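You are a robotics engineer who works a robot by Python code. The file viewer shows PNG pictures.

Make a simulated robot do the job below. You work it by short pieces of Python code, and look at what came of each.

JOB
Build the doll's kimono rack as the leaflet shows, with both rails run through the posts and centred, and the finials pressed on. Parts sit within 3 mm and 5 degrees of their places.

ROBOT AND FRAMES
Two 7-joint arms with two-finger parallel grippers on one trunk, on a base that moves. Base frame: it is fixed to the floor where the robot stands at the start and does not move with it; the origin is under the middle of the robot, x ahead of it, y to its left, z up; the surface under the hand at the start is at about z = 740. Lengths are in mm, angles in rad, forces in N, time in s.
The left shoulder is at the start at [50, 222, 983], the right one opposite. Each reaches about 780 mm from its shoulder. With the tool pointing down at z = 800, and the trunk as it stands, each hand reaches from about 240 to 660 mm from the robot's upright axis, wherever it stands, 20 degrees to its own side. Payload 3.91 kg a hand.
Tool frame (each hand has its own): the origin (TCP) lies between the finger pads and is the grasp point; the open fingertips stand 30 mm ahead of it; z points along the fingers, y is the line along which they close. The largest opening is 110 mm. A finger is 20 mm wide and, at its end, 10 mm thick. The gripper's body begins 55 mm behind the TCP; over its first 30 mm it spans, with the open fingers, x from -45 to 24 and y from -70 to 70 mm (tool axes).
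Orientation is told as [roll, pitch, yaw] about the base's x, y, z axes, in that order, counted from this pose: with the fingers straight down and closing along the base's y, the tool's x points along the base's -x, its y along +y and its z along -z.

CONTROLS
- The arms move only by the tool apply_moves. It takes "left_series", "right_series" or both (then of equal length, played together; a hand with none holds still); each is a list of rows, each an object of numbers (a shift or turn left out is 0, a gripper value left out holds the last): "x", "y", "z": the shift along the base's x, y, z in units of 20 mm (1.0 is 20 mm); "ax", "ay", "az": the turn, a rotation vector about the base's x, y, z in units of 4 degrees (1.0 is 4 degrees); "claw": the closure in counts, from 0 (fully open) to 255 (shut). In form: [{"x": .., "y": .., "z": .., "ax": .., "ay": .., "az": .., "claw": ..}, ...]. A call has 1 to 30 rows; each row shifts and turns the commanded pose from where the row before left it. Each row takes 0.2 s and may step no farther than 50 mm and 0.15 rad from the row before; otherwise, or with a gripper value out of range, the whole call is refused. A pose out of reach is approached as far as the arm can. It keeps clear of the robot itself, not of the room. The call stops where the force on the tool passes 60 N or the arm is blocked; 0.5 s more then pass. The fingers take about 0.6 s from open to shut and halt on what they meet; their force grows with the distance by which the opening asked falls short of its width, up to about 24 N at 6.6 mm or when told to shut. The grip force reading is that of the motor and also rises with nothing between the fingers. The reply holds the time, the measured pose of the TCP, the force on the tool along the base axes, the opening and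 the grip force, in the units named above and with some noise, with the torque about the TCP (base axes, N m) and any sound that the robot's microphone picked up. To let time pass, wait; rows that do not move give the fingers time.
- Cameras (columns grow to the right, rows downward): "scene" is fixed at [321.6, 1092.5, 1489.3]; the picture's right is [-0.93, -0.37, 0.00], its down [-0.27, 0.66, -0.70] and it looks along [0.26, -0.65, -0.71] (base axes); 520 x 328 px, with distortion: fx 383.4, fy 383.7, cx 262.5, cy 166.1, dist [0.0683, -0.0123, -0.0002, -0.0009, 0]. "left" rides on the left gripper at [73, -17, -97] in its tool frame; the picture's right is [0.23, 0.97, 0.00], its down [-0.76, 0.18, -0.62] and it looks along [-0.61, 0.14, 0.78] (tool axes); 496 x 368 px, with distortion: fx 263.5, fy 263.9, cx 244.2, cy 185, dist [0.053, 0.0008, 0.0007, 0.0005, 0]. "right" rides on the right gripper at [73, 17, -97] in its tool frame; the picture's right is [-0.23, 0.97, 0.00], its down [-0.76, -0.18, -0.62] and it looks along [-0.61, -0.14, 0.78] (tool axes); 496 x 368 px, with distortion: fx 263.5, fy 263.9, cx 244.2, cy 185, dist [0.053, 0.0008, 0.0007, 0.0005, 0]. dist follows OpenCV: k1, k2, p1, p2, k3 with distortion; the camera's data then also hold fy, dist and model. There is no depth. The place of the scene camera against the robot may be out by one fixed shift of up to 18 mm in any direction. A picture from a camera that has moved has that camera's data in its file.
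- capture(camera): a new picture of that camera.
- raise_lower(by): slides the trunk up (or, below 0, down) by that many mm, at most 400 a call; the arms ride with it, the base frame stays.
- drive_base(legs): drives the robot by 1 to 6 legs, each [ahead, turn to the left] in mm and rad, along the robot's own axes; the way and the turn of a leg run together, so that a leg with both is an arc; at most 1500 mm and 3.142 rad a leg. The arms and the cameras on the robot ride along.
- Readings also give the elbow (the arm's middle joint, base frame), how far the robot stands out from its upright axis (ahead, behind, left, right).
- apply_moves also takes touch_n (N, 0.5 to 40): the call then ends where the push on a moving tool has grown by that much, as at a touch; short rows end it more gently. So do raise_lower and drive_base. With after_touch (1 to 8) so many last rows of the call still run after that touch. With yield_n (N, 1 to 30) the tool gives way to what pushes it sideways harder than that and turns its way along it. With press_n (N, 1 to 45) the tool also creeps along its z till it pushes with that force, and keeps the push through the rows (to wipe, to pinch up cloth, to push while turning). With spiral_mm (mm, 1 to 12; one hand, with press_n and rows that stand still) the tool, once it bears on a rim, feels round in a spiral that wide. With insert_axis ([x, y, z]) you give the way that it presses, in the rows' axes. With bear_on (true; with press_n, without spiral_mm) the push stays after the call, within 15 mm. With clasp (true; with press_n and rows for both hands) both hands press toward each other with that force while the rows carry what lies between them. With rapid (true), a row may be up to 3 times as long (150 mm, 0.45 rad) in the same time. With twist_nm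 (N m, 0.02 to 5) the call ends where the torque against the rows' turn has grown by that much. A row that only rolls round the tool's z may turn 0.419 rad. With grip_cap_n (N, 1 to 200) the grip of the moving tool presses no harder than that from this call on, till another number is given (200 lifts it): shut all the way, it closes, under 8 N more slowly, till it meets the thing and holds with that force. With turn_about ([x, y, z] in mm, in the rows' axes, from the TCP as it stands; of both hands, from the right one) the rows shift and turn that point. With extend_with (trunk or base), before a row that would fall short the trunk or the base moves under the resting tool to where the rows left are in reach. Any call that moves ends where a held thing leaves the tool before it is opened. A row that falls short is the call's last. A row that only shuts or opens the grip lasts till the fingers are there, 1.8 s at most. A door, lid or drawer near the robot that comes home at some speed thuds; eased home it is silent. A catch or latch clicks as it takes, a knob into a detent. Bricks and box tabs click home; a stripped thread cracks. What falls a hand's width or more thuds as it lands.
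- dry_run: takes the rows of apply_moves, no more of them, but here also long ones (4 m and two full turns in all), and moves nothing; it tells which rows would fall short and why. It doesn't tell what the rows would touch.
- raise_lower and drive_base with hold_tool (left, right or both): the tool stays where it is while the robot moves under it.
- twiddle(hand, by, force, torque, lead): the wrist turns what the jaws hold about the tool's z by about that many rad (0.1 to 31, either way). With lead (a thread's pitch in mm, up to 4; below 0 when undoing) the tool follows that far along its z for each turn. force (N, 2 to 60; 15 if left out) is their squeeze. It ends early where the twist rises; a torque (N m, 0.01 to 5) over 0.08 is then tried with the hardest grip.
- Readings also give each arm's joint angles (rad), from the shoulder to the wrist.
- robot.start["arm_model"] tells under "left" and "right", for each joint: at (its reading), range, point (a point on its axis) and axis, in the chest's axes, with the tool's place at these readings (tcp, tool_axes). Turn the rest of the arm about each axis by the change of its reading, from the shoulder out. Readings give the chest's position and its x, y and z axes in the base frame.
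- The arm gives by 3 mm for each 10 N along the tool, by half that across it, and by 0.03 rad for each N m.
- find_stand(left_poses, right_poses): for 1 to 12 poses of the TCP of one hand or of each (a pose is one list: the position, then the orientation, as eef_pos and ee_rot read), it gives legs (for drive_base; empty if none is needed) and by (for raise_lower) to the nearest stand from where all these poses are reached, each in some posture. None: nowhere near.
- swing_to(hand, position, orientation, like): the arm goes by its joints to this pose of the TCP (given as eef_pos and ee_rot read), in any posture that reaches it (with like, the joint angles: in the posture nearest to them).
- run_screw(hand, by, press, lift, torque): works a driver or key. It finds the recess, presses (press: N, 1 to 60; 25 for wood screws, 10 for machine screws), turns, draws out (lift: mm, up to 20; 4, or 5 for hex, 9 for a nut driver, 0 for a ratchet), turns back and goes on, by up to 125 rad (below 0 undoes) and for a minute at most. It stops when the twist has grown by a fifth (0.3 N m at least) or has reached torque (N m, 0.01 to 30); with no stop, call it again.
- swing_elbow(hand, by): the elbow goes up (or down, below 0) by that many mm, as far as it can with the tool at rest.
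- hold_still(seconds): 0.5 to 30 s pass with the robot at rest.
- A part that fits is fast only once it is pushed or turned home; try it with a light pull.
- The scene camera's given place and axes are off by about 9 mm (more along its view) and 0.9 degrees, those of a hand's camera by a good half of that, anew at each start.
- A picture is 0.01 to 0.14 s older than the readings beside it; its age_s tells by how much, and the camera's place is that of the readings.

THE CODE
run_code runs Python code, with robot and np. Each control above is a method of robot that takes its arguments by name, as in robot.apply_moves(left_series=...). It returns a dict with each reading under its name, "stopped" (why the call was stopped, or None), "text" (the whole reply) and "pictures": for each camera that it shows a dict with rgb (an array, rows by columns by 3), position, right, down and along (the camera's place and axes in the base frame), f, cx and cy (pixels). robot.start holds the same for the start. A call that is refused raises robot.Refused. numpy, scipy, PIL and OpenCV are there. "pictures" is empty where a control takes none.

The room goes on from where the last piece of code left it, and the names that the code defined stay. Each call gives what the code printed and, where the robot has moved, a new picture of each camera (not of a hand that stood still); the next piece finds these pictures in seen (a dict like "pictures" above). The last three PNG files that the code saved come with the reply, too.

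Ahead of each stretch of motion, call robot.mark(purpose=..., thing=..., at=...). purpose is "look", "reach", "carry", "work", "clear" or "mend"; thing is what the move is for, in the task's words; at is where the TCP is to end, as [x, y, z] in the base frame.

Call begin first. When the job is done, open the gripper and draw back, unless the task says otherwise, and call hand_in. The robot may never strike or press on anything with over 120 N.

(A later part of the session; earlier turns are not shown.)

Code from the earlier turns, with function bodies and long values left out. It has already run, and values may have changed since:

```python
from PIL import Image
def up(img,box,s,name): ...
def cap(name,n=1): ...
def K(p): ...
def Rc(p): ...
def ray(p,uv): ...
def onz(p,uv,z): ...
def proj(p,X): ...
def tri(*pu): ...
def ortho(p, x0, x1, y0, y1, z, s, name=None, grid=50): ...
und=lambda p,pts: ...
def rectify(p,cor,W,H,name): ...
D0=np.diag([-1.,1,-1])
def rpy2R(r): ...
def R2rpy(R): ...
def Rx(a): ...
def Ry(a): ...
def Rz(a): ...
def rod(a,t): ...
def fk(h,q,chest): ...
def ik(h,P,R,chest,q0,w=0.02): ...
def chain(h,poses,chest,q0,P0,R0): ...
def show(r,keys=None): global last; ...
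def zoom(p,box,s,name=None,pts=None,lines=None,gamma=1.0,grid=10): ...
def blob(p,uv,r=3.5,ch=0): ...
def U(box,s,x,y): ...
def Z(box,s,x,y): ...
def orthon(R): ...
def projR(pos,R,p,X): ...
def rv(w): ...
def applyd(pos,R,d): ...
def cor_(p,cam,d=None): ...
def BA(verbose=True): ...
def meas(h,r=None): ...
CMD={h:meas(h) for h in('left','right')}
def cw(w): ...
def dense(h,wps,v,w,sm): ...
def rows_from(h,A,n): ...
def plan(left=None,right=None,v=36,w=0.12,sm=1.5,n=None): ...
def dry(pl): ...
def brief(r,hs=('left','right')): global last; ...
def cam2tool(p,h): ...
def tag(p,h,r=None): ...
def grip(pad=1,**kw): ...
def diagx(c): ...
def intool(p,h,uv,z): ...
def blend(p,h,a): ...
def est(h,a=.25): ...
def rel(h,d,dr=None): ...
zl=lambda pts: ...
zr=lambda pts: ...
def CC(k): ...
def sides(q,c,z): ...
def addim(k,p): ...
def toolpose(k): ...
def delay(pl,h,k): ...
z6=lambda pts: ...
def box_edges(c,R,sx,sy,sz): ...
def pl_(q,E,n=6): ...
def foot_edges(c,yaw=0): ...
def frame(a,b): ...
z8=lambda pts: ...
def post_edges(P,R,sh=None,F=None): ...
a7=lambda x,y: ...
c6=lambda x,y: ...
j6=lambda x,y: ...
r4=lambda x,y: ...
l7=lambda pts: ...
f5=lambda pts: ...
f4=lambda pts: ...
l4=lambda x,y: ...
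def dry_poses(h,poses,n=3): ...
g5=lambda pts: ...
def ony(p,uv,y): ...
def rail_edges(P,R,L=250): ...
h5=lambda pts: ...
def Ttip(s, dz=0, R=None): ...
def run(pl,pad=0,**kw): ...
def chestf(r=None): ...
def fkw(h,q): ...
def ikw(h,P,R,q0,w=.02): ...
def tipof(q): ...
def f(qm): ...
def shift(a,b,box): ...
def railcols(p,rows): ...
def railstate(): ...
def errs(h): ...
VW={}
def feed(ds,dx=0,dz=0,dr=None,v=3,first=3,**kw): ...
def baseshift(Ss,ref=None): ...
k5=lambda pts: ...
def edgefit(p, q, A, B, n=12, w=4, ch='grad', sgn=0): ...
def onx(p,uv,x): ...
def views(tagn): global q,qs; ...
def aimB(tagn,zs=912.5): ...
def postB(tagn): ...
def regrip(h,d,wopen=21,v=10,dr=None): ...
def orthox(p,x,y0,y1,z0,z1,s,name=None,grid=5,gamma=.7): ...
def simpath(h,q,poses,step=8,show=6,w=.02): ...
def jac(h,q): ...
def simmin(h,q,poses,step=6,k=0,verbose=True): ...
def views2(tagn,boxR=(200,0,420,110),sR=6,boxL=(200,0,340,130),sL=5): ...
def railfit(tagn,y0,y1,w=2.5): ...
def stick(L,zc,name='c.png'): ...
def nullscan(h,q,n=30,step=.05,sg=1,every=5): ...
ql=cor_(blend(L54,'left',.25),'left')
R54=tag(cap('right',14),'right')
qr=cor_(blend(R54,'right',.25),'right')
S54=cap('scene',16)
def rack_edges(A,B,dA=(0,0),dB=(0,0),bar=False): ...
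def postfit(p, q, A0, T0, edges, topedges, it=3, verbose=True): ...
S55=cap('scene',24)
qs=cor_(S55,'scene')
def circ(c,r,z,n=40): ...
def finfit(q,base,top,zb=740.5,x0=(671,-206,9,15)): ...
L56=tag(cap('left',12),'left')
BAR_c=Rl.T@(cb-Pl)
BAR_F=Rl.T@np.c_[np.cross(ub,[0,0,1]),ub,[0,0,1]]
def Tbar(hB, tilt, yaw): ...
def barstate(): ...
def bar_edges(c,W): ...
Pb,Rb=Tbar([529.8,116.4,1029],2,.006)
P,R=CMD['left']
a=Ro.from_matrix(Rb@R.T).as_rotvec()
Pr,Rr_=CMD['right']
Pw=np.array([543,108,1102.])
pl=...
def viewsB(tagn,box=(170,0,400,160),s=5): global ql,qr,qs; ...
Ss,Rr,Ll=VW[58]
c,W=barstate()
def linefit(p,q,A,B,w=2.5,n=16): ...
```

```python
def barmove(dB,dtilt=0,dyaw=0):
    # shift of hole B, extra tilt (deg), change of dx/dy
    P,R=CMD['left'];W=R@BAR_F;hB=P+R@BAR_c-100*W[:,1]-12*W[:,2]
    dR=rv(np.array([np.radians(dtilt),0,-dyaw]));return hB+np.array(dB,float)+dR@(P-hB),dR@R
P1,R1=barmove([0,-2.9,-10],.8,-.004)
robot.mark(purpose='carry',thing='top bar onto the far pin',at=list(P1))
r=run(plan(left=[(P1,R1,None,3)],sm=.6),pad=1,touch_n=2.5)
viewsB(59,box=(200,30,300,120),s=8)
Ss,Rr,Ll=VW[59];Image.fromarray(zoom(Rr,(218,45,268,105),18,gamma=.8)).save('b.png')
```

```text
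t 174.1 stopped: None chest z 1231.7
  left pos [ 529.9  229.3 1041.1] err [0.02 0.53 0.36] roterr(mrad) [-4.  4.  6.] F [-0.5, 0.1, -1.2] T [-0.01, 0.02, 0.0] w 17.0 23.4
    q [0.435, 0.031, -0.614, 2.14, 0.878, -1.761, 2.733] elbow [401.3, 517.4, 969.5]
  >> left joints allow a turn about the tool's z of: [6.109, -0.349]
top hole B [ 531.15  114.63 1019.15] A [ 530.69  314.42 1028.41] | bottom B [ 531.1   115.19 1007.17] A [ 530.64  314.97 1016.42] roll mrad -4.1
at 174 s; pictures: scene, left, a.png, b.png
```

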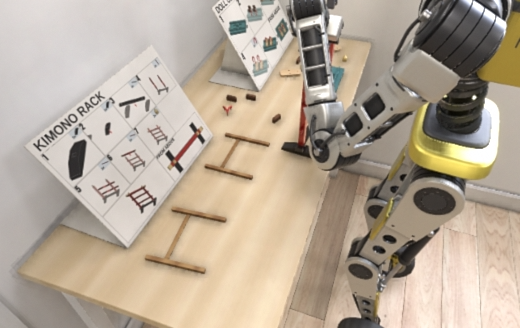

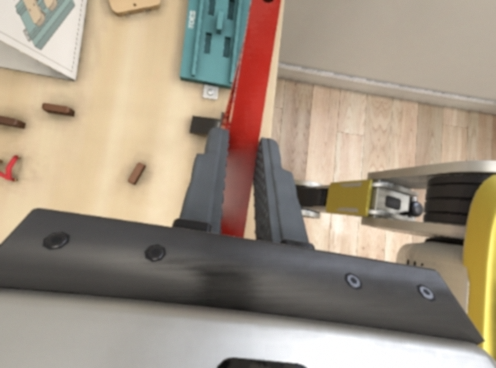

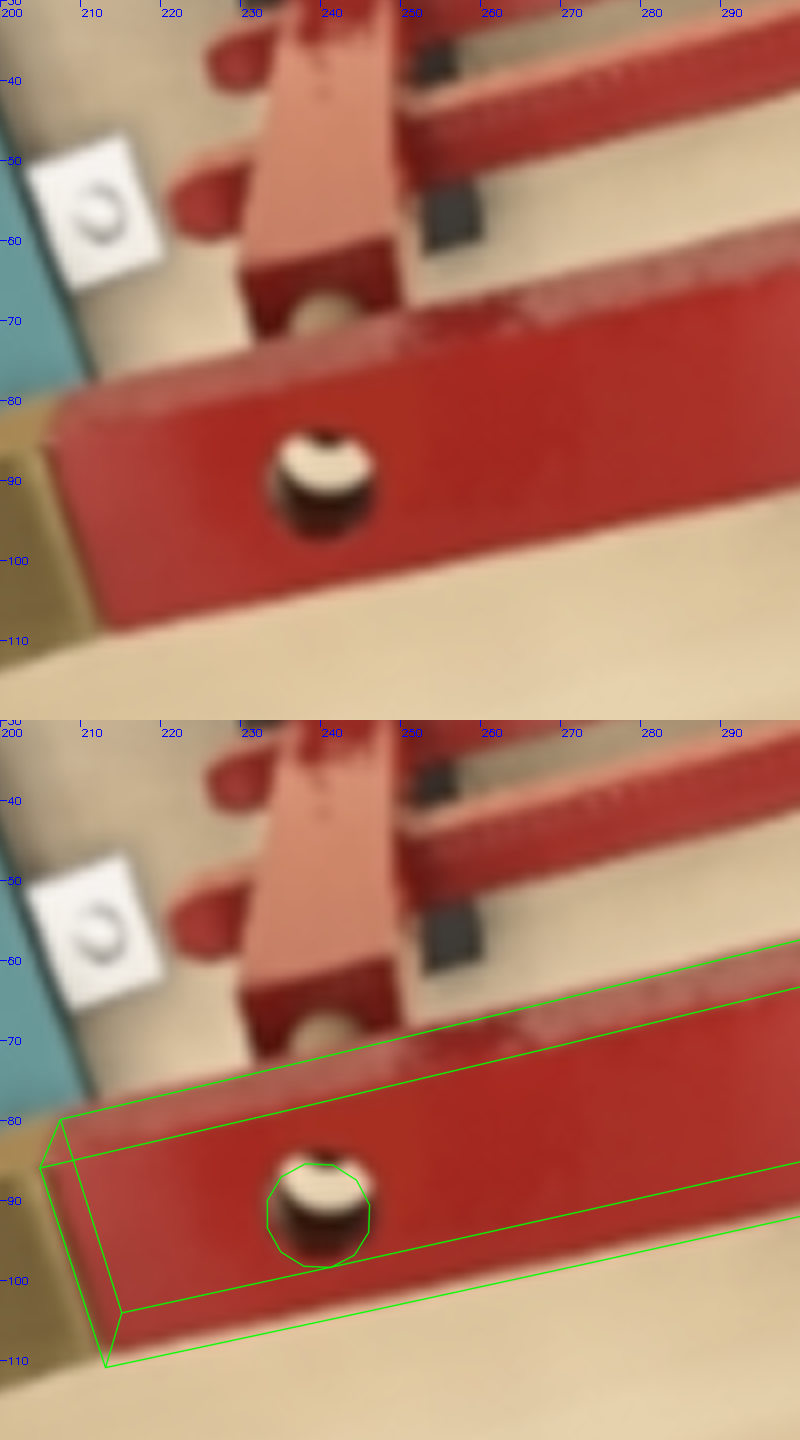

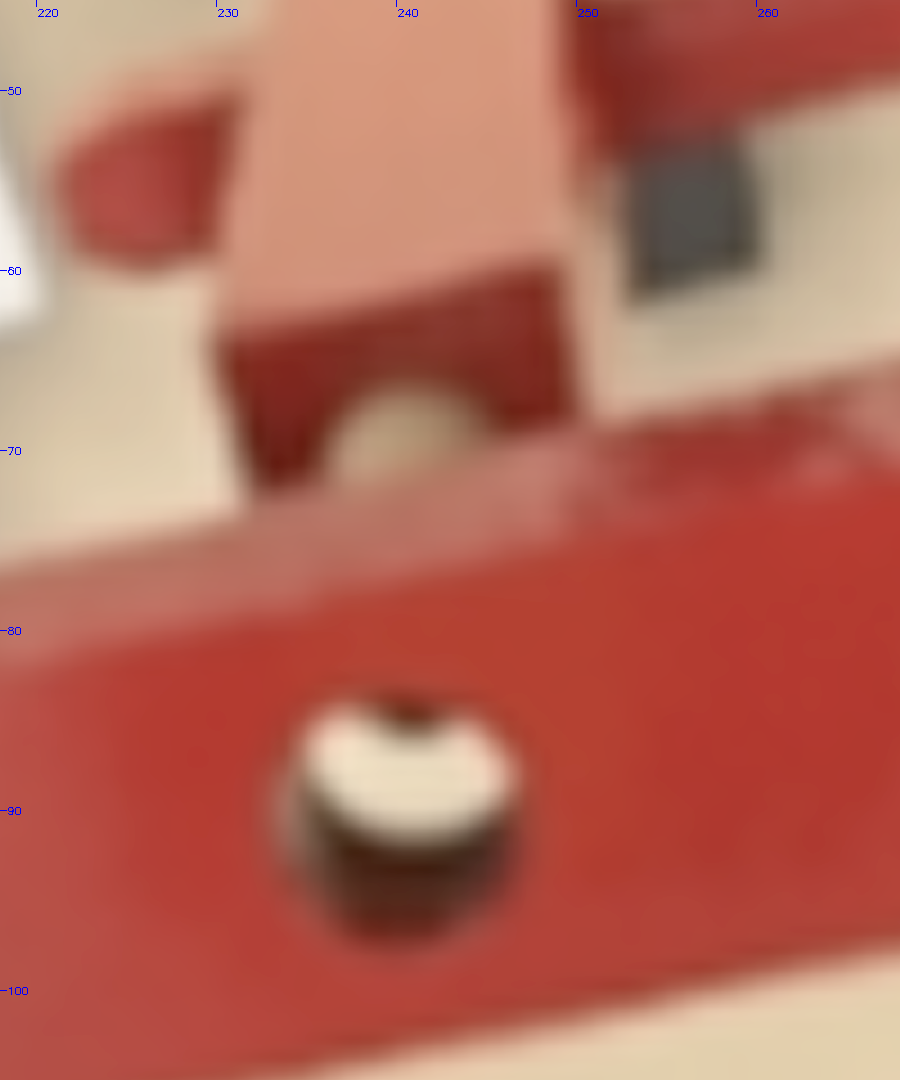

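```python
print(qr['position'])
print('hole top',onz(qr,(239.9,90.3),1019.15),'bottom far edge',onz(qr,(241.2,91.8),1007.2))
print('pin front base',onz(qr,(240.3,66.4),982.3))
for z in(996,998,1000,1002,1004):print(z,onz(qr,(240.8,85.7),z).round(1))
q54=cor_(blend(R54,'right',.25),'right')
for nm,u,xy in(('A',(378.2,74.2),(530.5,319.2)),('B',(94.3,138.2),(529.5,115.5))):
    print(nm,onx(q54,u,xy[0]),ony(q54,u,xy[1]))
ls=[proj(q54,circ(c_,r_,z)) for c_ in((530.5,319.2),(529.5,115.6)) for r_,z in((4,982.3),(4,1001),(2.7,1002.8))]
Image.fromarray(np.hstack([zoom(R54,(345,45,390,90),16,lines=ls),zoom(R54,(82,105,127,150),16,lines=ls)])).save('a.png')
c,W=barstate()
for nm,dx,dz in(('bar far top',9,0),('bar near bottom',-9,-12)):
    cf,s=linefit(Rr,qr,c-92*W[:,1]+(dx-1.2)*W[:,0]+dz*W[:,2],c-15*W[:,1]+(dx-.6)*W[:,0]+dz*W[:,2]);print(nm,np.polyval(cf,[117,217,317])-dx,s.round(2))
for nm,dx,z in(('upper far top',4,917.9),):
    cf,s=linefit(Rr,qr,np.array([530+dx,145,z]),np.array([531+dx,275,z]),w=2);print(nm,np.polyval(cf,[117,217,317])-dx,s.round(2))
```

```text
[ 468.78  131.61 1199.72]
hole top [ 530.07  115.03 1019.15] bottom far edge [ 535.38  114.6  1007.2 ]
pin front base [525.02 116.29 982.3 ]
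996 [534.7 114.4 996. ]
998 [534.1 114.6 998. ]
1000 [ 533.5  114.7 1000. ]
1002 [ 532.8  114.9 1002. ]
1004 [ 532.2  115.1 1004. ]
A [ 530.5   319.11 1003.64] [ 530.58  319.2  1003.43]
B [ 529.5   114.99 1003.45] [ 529.23  115.5  1004.15]
top hole B [ 531.15  114.63 1019.15] A [ 530.69  314.42 1028.41] | bottom B [ 531.1   115.19 1007.17] A [ 530.64  314.97 1016.42] roll mrad -4.1
bar far top [530.32 530.75 531.17] 0.06
bar near bottom [530.51 530.97 531.43] 0.08
upper far top [529.46 529.94 530.42] 0.11
at 174 s; pictures: a.png
```

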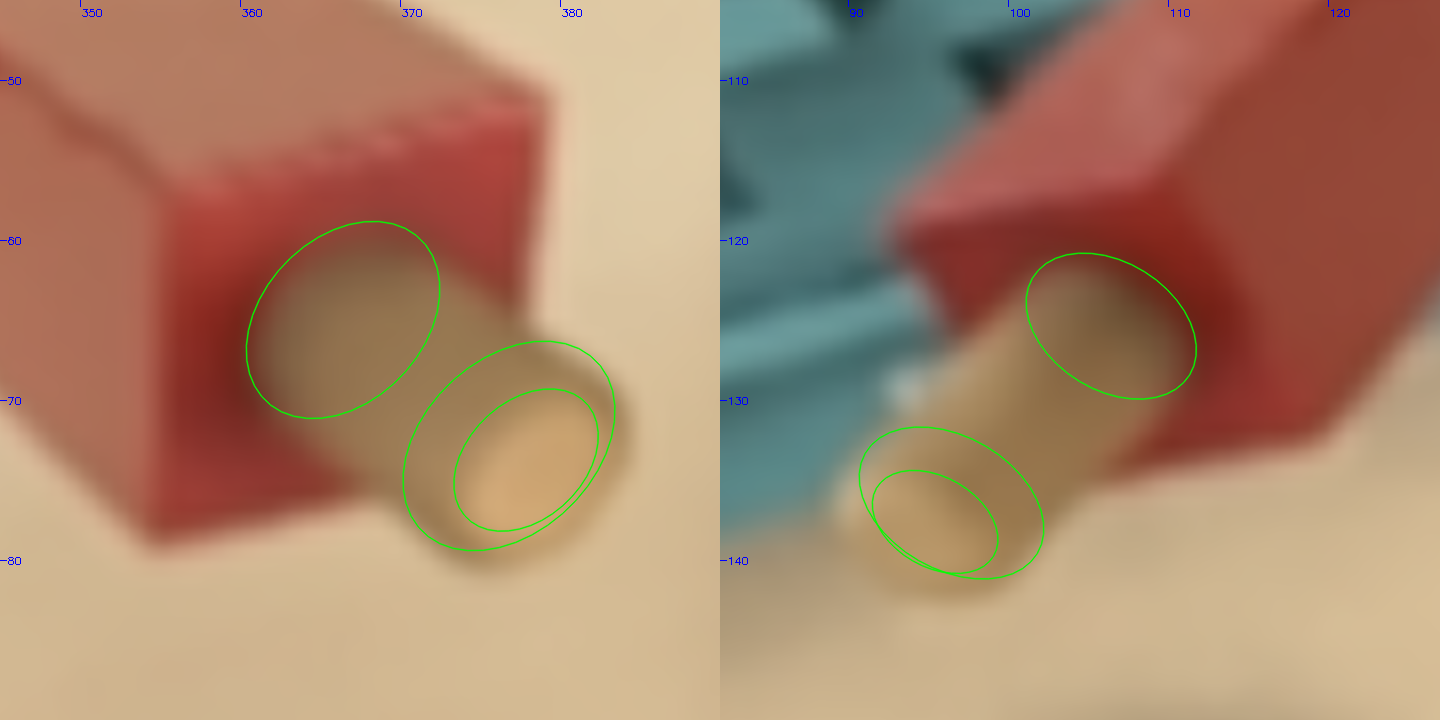

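```python
P1,R1=barmove([-1.4,.2,-1.2]);P2=P1+[0,0,-7.8]
robot.mark(purpose='carry',thing='top bar onto the far pin',at=list(P2))
r=run(plan(left=[(P1,R1,None,1.2),(P2,R1,None,2)],sm=.5),pad=1,touch_n=2.5)
viewsB(60,box=(200,30,300,120),s=8)
Ss,Rr,Ll=VW[60];Image.fromarray(zoom(Rr,(218,45,268,105),18,gamma=.8)).save('b.png')
print([np.round(Ll['rgb'][:6,266:269,0].mean(1))])
```

```text
t 175.9 stopped: None chest z 1231.7
  left pos [ 529.4  230.  1034.7] err [0.92 1.03 2.96] roterr(mrad) [-4.  4.  6.] F [0.8, 0.6, 0.1] T [0.03, -0.01, -0.01] w 17.0 24.0
    q [0.41, 0.044, -0.621, 2.142, 0.869, -1.74, 2.716] elbow [396.6, 517.9, 966.0]
  >> left joints allow a turn about the tool's z of: [6.283, -0.349]
top hole B [ 529.79  115.07 1012.65] A [ 529.31  314.86 1021.86] | bottom B [ 529.73  115.63 1000.66] A [ 529.25  315.41 1009.87] roll mrad -5.1
[array([ 43.,  67., 111., 152., 171., 176.])]
at 176 s; pictures: scene, left, a.png, b.png
```

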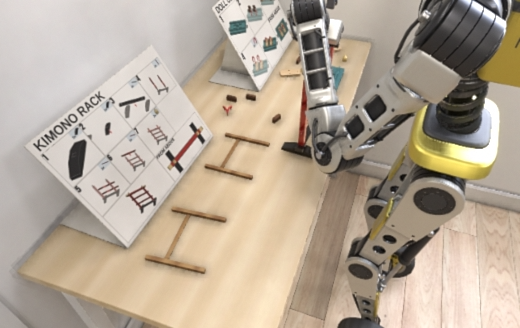

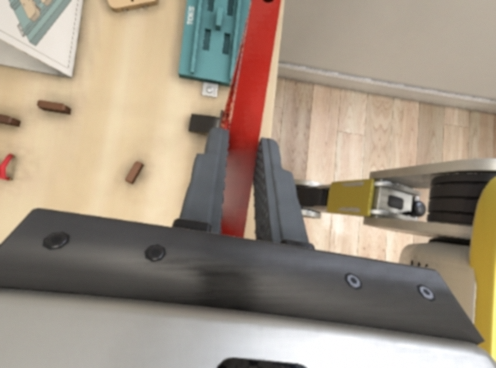

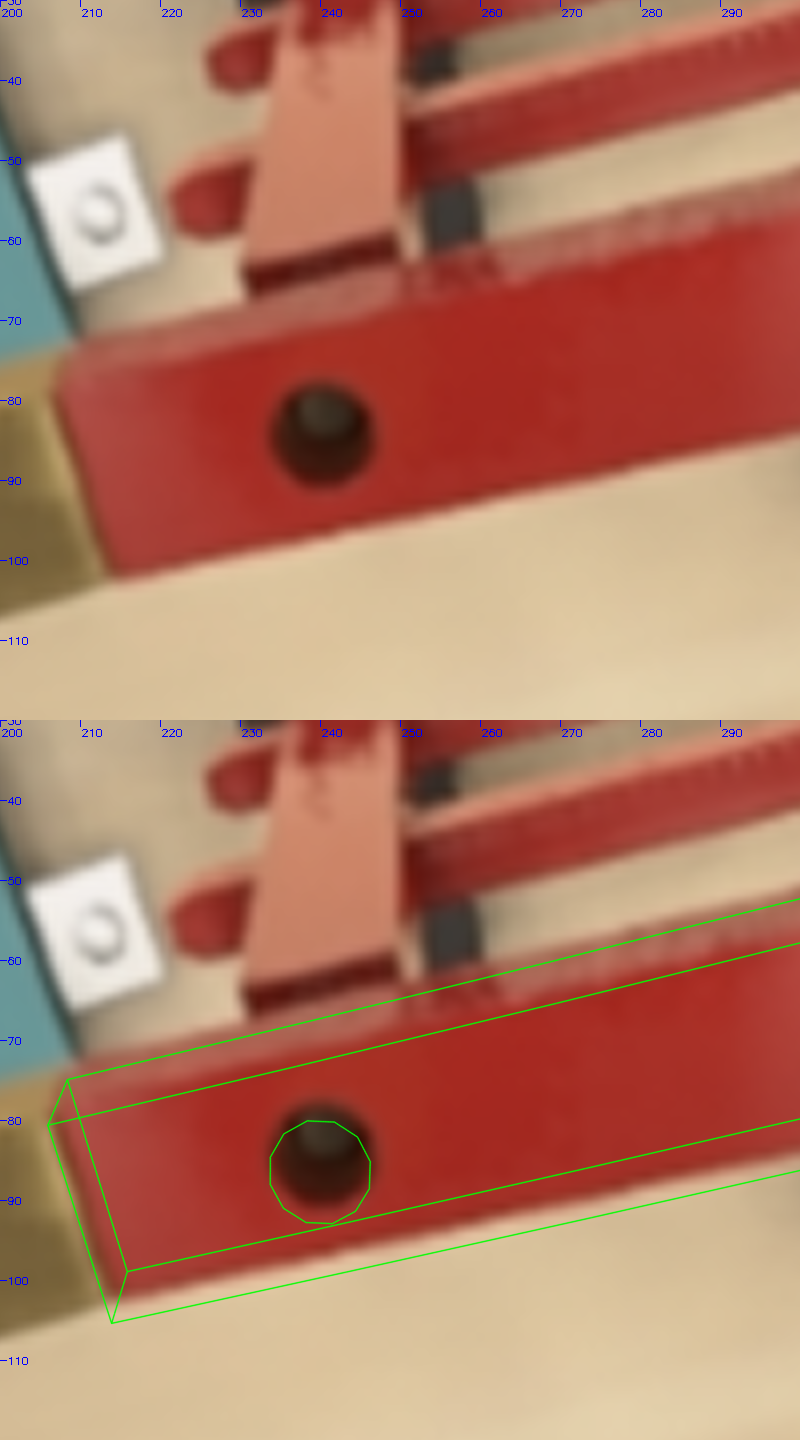

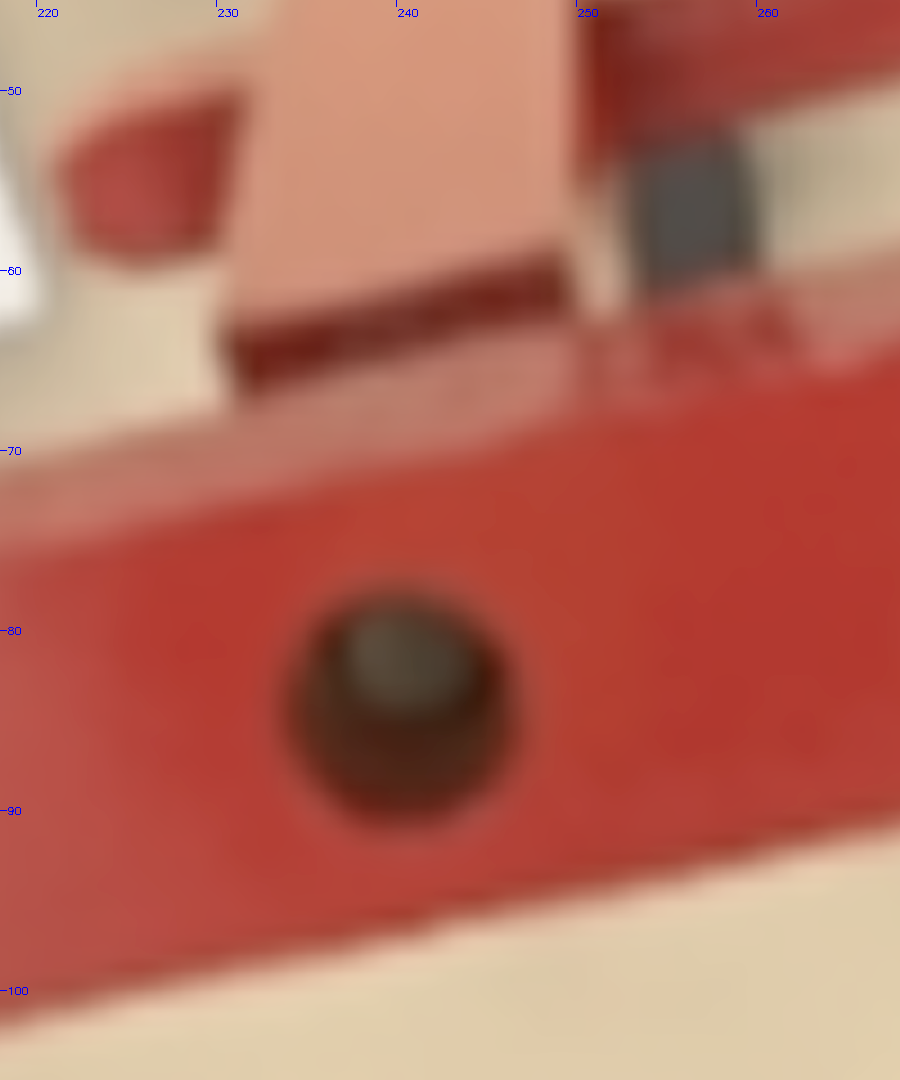

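```python
def barseen():
    c,W=barstate();o=[]
    for nm,dx,dz in(('bar far top',9,0),('bar near bottom',-9,-12)):
        cf,s=linefit(VW[max(VW)][1],qr,c-88*W[:,1]+(dx-1.4)*W[:,0]+dz*W[:,2],c-15*W[:,1]+(dx-.8)*W[:,0]+dz*W[:,2]);o.append(np.polyval(cf,[117,217,317])-dx)
    cf,s=linefit(VW[max(VW)][1],qr,np.array([526,145,905.9]),np.array([527,275,905.9]),w=2)
    u=blob(VW[max(VW)][1],proj(qr,c-100*W[:,1]+[-1.3,0,0])[0],9)
    print('bar x',np.mean(o,0),'upper rail',np.polyval(cf,[117,217,317])+4,s.round(2),'hole B top',np.round(u,1),onz(qr,u,(c-100*W[:,1])[2]))
barseen()
P1,R1=barmove([.5,4.3,-1.5])
robot.mark(purpose='work',thing='top bar: far post upright, near hole over its pin',at=list(P1))
r=run(plan(left=[(P1,R1,None,1.2)],sm=.5),pad=2,touch_n=3)
viewsB(61,box=(200,0,330,120),s=6);barseen()
Ss,Rr,Ll=VW[61];Image.fromarray(np.hstack([zoom(VW[60][1],(218,10,268,100),12,gamma=.8),zoom(Rr,(218,10,268,100),12,gamma=.8)])).save('b.png')
xB=postfit(Rr,qr,[529.3,119.6],[529.3,119],[(-1,-1,780,815),(-1,-1,855,890),(-1,-1,935,975),(-1,1,780,815)],[((-1,-.6,772.3),(-1,.6,772.3)),((-1,-.6,982.3),(-1,.6,982.3))])
```

```text
top hole B [ 529.79  115.07 1012.65] A [ 529.31  314.86 1021.86] | bottom B [ 529.73  115.63 1000.66] A [ 529.25  315.41 1009.87] roll mrad -5.1
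bar x [528.42 528.75 529.08] upper rail [531.29 531.97 532.66] 0.02 hole B top [240.4  84.3] [ 528.38  115.77 1012.65]
t 177.8 stopped: None chest z 1231.7
  left pos [ 530.3  234.6 1031.2] err [1.32 1.33 0.96] roterr(mrad) [-5.  3.  6.] F [0.8, 0.2, -0.7] T [0.04, 0.0, -0.02] w 17.0 23.9
    q [0.401, 0.056, -0.613, 2.147, 0.876, -1.738, 2.707] elbow [397.2, 524.3, 962.5]
  >> left_mean force: [-0.07, 0.3, -0.64]
  >> right_mean force: [0.0, 0.12, -0.04]
  >> left joints allow a turn about the tool's z of: [6.109, -0.349]
top hole B [ 530.58  119.29 1009.65] A [ 530.16  319.09 1018.59] | bottom B [530.55 119.83 997.67] A [ 530.13  319.63 1006.6 ] roll mrad -2.1
top hole B [ 530.58  119.29 1009.65] A [ 530.16  319.09 1018.59] | bottom B [530.55 119.83 997.67] A [ 530.13  319.63 1006.6 ] roll mrad -2.1
bar x [528.61 528.73 528.86] upper rail [531.48 531.27 531.06] 0.56 hole B top [246.4  82.7] [ 528.56  118.26 1009.65]
base [528.24 118.33] top [528.79 118.34] rms px 0.33 [np.float64(0.13), np.float64(-0.19), np.float64(-0.08), np.float64(-0.11), np.float64(0.03), np.float64(0.0)]
at 178 s; pictures: scene, left, a.png, b.png
```

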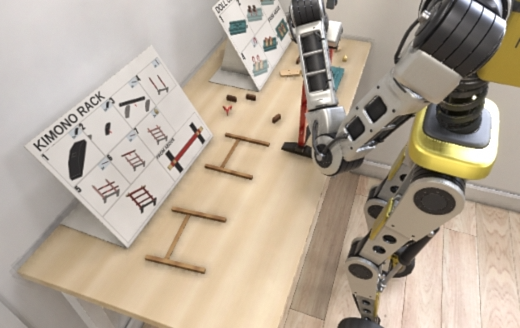

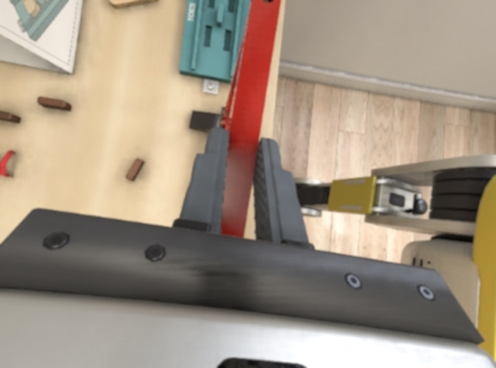

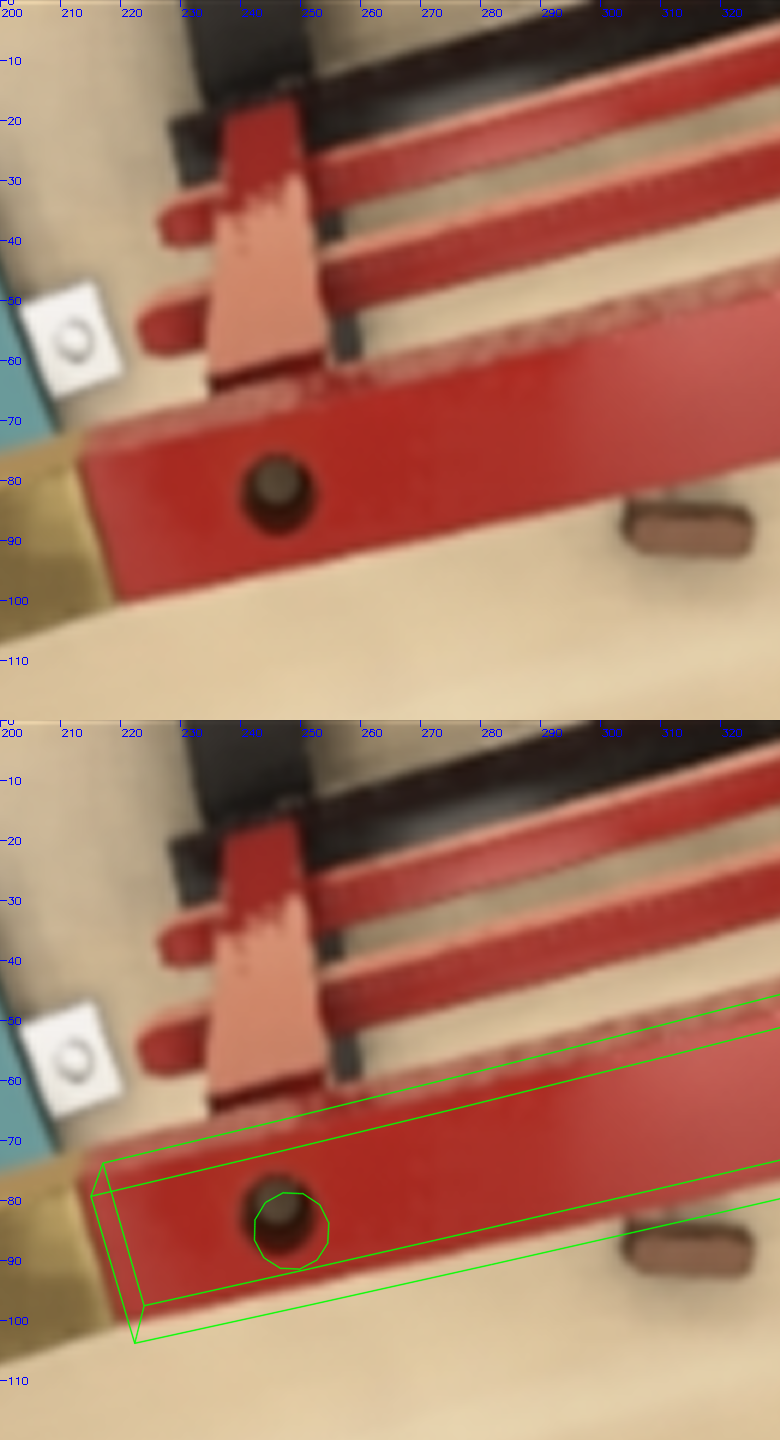

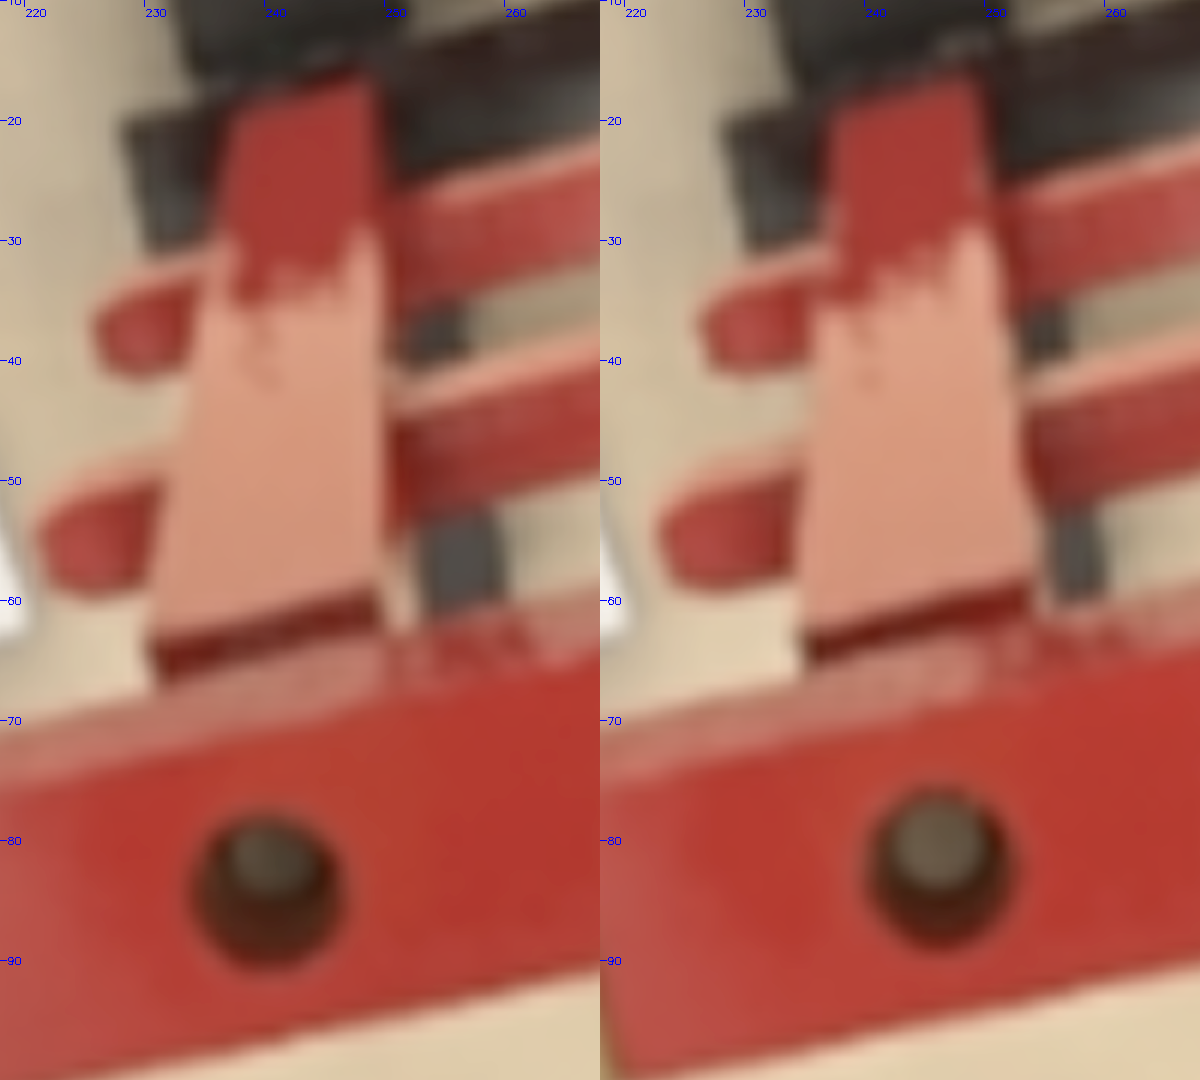

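```python
S61=cap('scene',40);S60=VW[60][0]
Image.fromarray(np.hstack([zoom(S54,(285,65,325,160),10),zoom(S60,(285,65,325,160),10),zoom(S61,(285,65,325,160),10)])).save('a.png')
E=rack_edges([530,318.5],[528.5,118.3])
ls=[l[(np.abs(l-250)<420).all(1)] for l in pl_(qr,E,30)];ls=[l for l in ls if len(l)>1]
Image.fromarray(np.vstack([zoom(VW[60][1],(370,0,496,60),9),zoom(VW[61][1],(370,0,496,60),9),zoom(VW[61][1],(370,0,496,60),9,lines=ls)])).save('b.png')
```

```text
at 178 s; pictures: a.png, b.png
```

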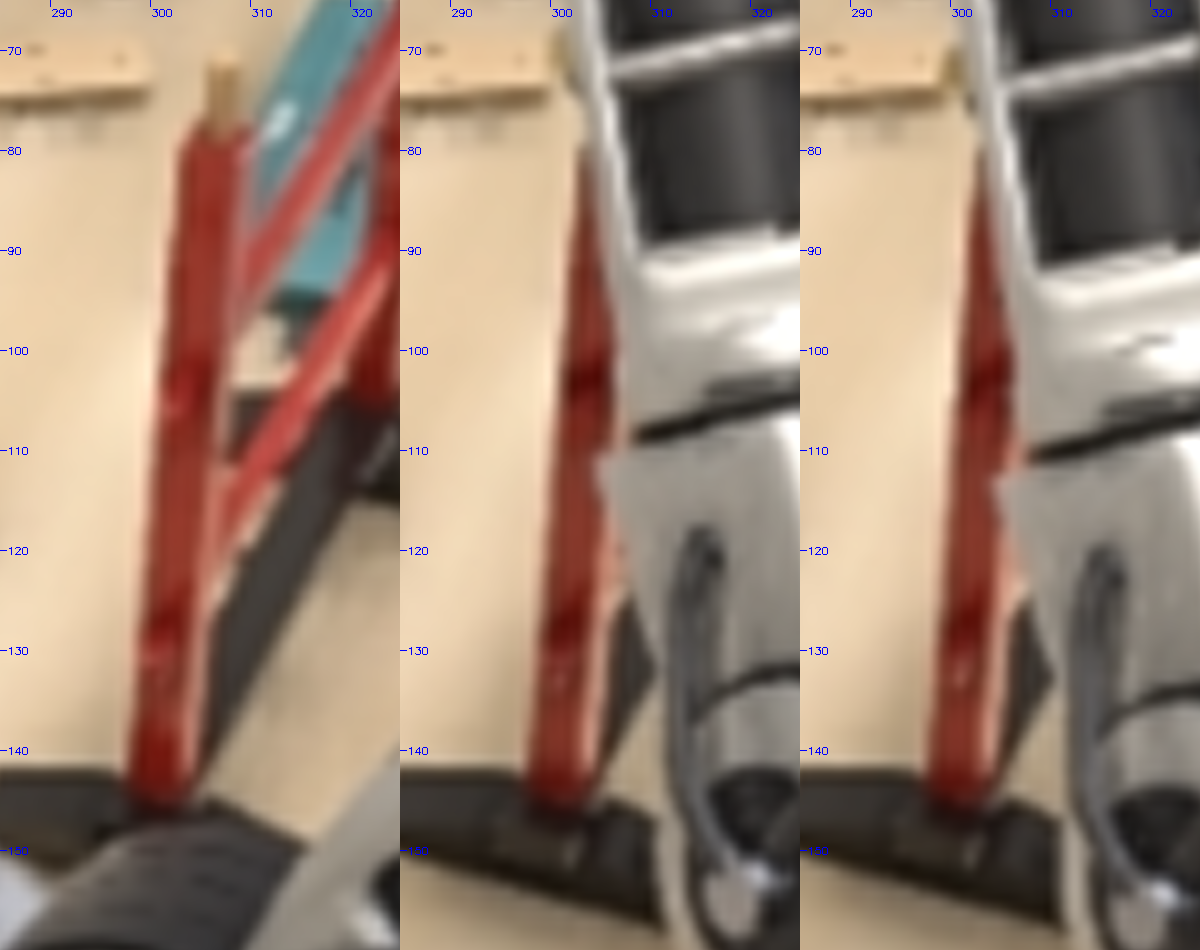

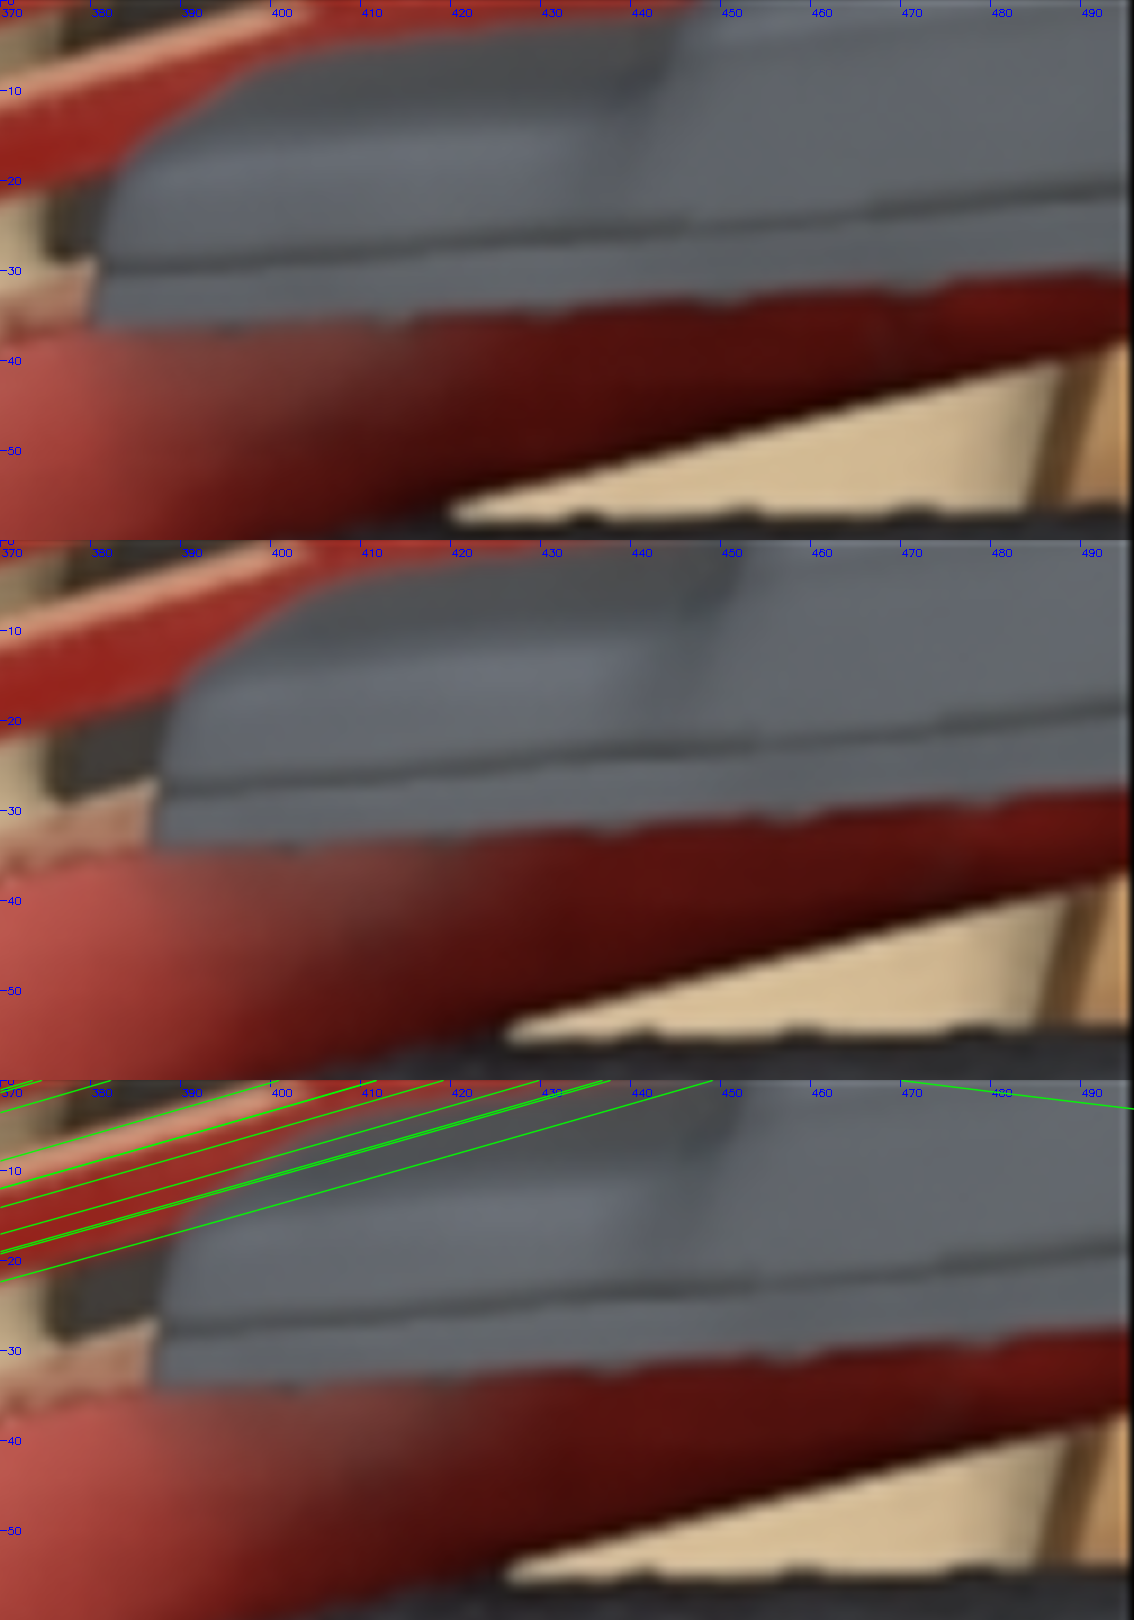

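```python
def edgeA(S,rows=range(86,141)):
    im=np.asarray(S['rgb'],float);o=[]
    for r_ in rows:
        c0=303.2+(r_-80)*(297.6-303.2)/64;cs=np.arange(int(c0)-4,int(c0)+4);g=im[r_,cs,1]
        bg=g[:2].mean();fg=g[-2:].min();w=np.clip((g-fg)/(bg-fg),0,1);o.append(cs[0]+w.sum()-.5)
    return np.array(o)
rows=np.arange(86,141);ref=edgeA(S54)
for nm,S in(('55',S55),('59',VW[59][0]),('60',S60),('61',VW[61][0]),('61b',S61)):
    d=edgeA(S)-ref;print(nm,[np.round(d[i:i+8].mean(),3) for i in range(0,55,8)])
for z in(960,912,850,790):
    u=proj(qs,np.array([[539,327,z],[539,328,z],[540,327,z]]));e=(297.6-303.2)/64
    print(z,u[0].round(1),'per mm y',((u[1]-u[0])[0]-e*(u[1]-u[0])[1]).round(3),'per mm x',((u[2]-u[0])[0]-e*(u[2]-u[0])[1]).round(3))
print('upper rail near A, right cam',shift(VW[60][1],VW[61][1],(345,5,376,27)))
```

```text
55 [np.float64(-0.007), np.float64(-0.006), np.float64(-0.007), np.float64(-0.002), np.float64(-0.004), np.float64(-0.005), np.float64(0.001)]
59 [np.float64(0.157), np.float64(0.09), np.float64(0.056), np.float64(0.033), np.float64(-0.025), np.float64(-0.005), np.float64(-0.161)]
60 [np.float64(0.179), np.float64(-0.01), np.float64(-0.025), np.float64(-0.041), np.float64(-0.024), np.float64(-0.009), np.float64(-0.15)]
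61 [np.float64(-0.122), np.float64(-0.257), np.float64(-0.198), np.float64(-0.173), np.float64(-0.114), np.float64(-0.088), np.float64(-0.186)]
61b [np.float64(-0.119), np.float64(-0.259), np.float64(-0.197), np.float64(-0.178), np.float64(-0.116), np.float64(-0.082), np.float64(-0.185)]
960 [302.6  87.5] per mm y -0.114 per mm x -0.393
912 [301.1 103.5] per mm y -0.11 per mm x -0.379
850 [299.3 122.6] per mm y -0.105 per mm x -0.362
790 [297.7 139.6] per mm y -0.101 per mm x -0.347
upper rail near A, right cam [0.01 0.01]
at 178 s; pictures: none, as the robot has not moved
```

```python
def leanA(S):
    d=edgeA(S)-edgeA(S60);z=np.interp(rows,[87.5,103.5,122.6,139.6],[960,912,850,790]);k=np.interp(z,[790,960],[-.101,-.114]);m=(rows>93)&(rows<134)
    cf=np.polyfit(z[m],(d/k)[m],1);print('post A shift y: base %.1f upper slot %.1f pin %.1f'%tuple(np.polyval(cf,[772,912,1003])));return np.polyval(cf,1003)
def leanB(tagn):
    a=blob(VW[60][1],(240.4,84.3),9);Rr=VW[tagn][1];c,W=barstate();u=blob(Rr,proj(qr,c-100*W[:,1]+[-1.5,-.5,0])[0],9);z=(c-100*W[:,1])[2]
    q60=cor_(blend(VW[60][1],'right',.25),'right');h=onz(q60,u,z)
    print('hole B (frame 60)',h,'rail tips px',shift(VW[60][1],Rr,(216,44,228,62)),shift(VW[60][1],Rr,(221,32,231,44)),'stretcher end',shift(VW[60][1],Rr,(222,12,234,30)));return h
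leanA(S61);leanB(61)
P1,R1=barmove([0,7,0],0,.0035)
robot.mark(purpose='work',thing='top bar: drawing the posts to their spacing',at=list(P1))
r=run(plan(left=[(P1,R1,None,1.6)],sm=.5),pad=2,touch_n=3)
viewsB(62,box=(200,0,330,120),s=6);barseen();leanA(VW[62][0]);leanB(62)
Image.fromarray(np.hstack([zoom(S60,(275,65,325,160),9),zoom(VW[62][0],(275,65,325,160),9)])).save('b.png')
```

```text
post A shift y: base -0.2 upper slot 1.8 pin 3.1
top hole B [ 530.58  119.29 1009.65] A [ 530.16  319.09 1018.59] | bottom B [530.55 119.83 997.67] A [ 530.13  319.63 1006.6 ] roll mrad -2.1
hole B (frame 60) [ 529.22  119.89 1009.65] rail tips px [ 0.08 -0.13] [ 0.04 -0.05] stretcher end [ 0.02 -0.01]
t 179.6 stopped: None chest z 1231.7
  left pos [ 529.8  242.2 1031.8] err [0.42 1.93 1.56] roterr(mrad) [-2.  3.  1.] F [-0.1, 0.2, -0.6] T [0.0, 0.0, 0.03] w 17.0 23.9
    q [0.4, 0.07, -0.595, 2.155, 0.899, -1.747, 2.695] elbow [398.5, 527.1, 963.8]
  >> left_mean force: [0.07, -0.11, -0.48]
  >> right_mean force: [-0.23, 0.16, -0.16]
  >> left joints allow a turn about the tool's z of: [6.109, -0.349]
top hole B [ 529.87  126.57 1011.05] A [ 530.9   326.36 1020.06] | bottom B [529.85 127.11 999.06] A [ 530.88  326.9  1008.07] roll mrad -2.4
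top hole B [ 529.87  126.57 1011.05] A [ 530.9   326.36 1020.06] | bottom B [529.85 127.11 999.06] A [ 530.88  326.9  1008.07] roll mrad -2.4
bar x [527.68 528.38 529.09] upper rail [531.34 531.15 530.96] 0.54 hole B top [256.3  79.5] [ 527.48  125.34 1011.05]
post A shift y: base 0.2 upper slot 1.0 pin 1.5
top hole B [ 529.87  126.57 1011.05] A [ 530.9   326.36 1020.06] | bottom B [529.85 127.11 999.06] A [ 530.88  326.9  1008.07] roll mrad -2.4
hole B (frame 60) [ 528.27  127.06 1011.05] rail tips px [0.16 0.  ] [ 0.11 -0.01] stretcher end [ 0.01 -0.  ]
at 180 s; pictures: scene, left, a.png, b.png
```

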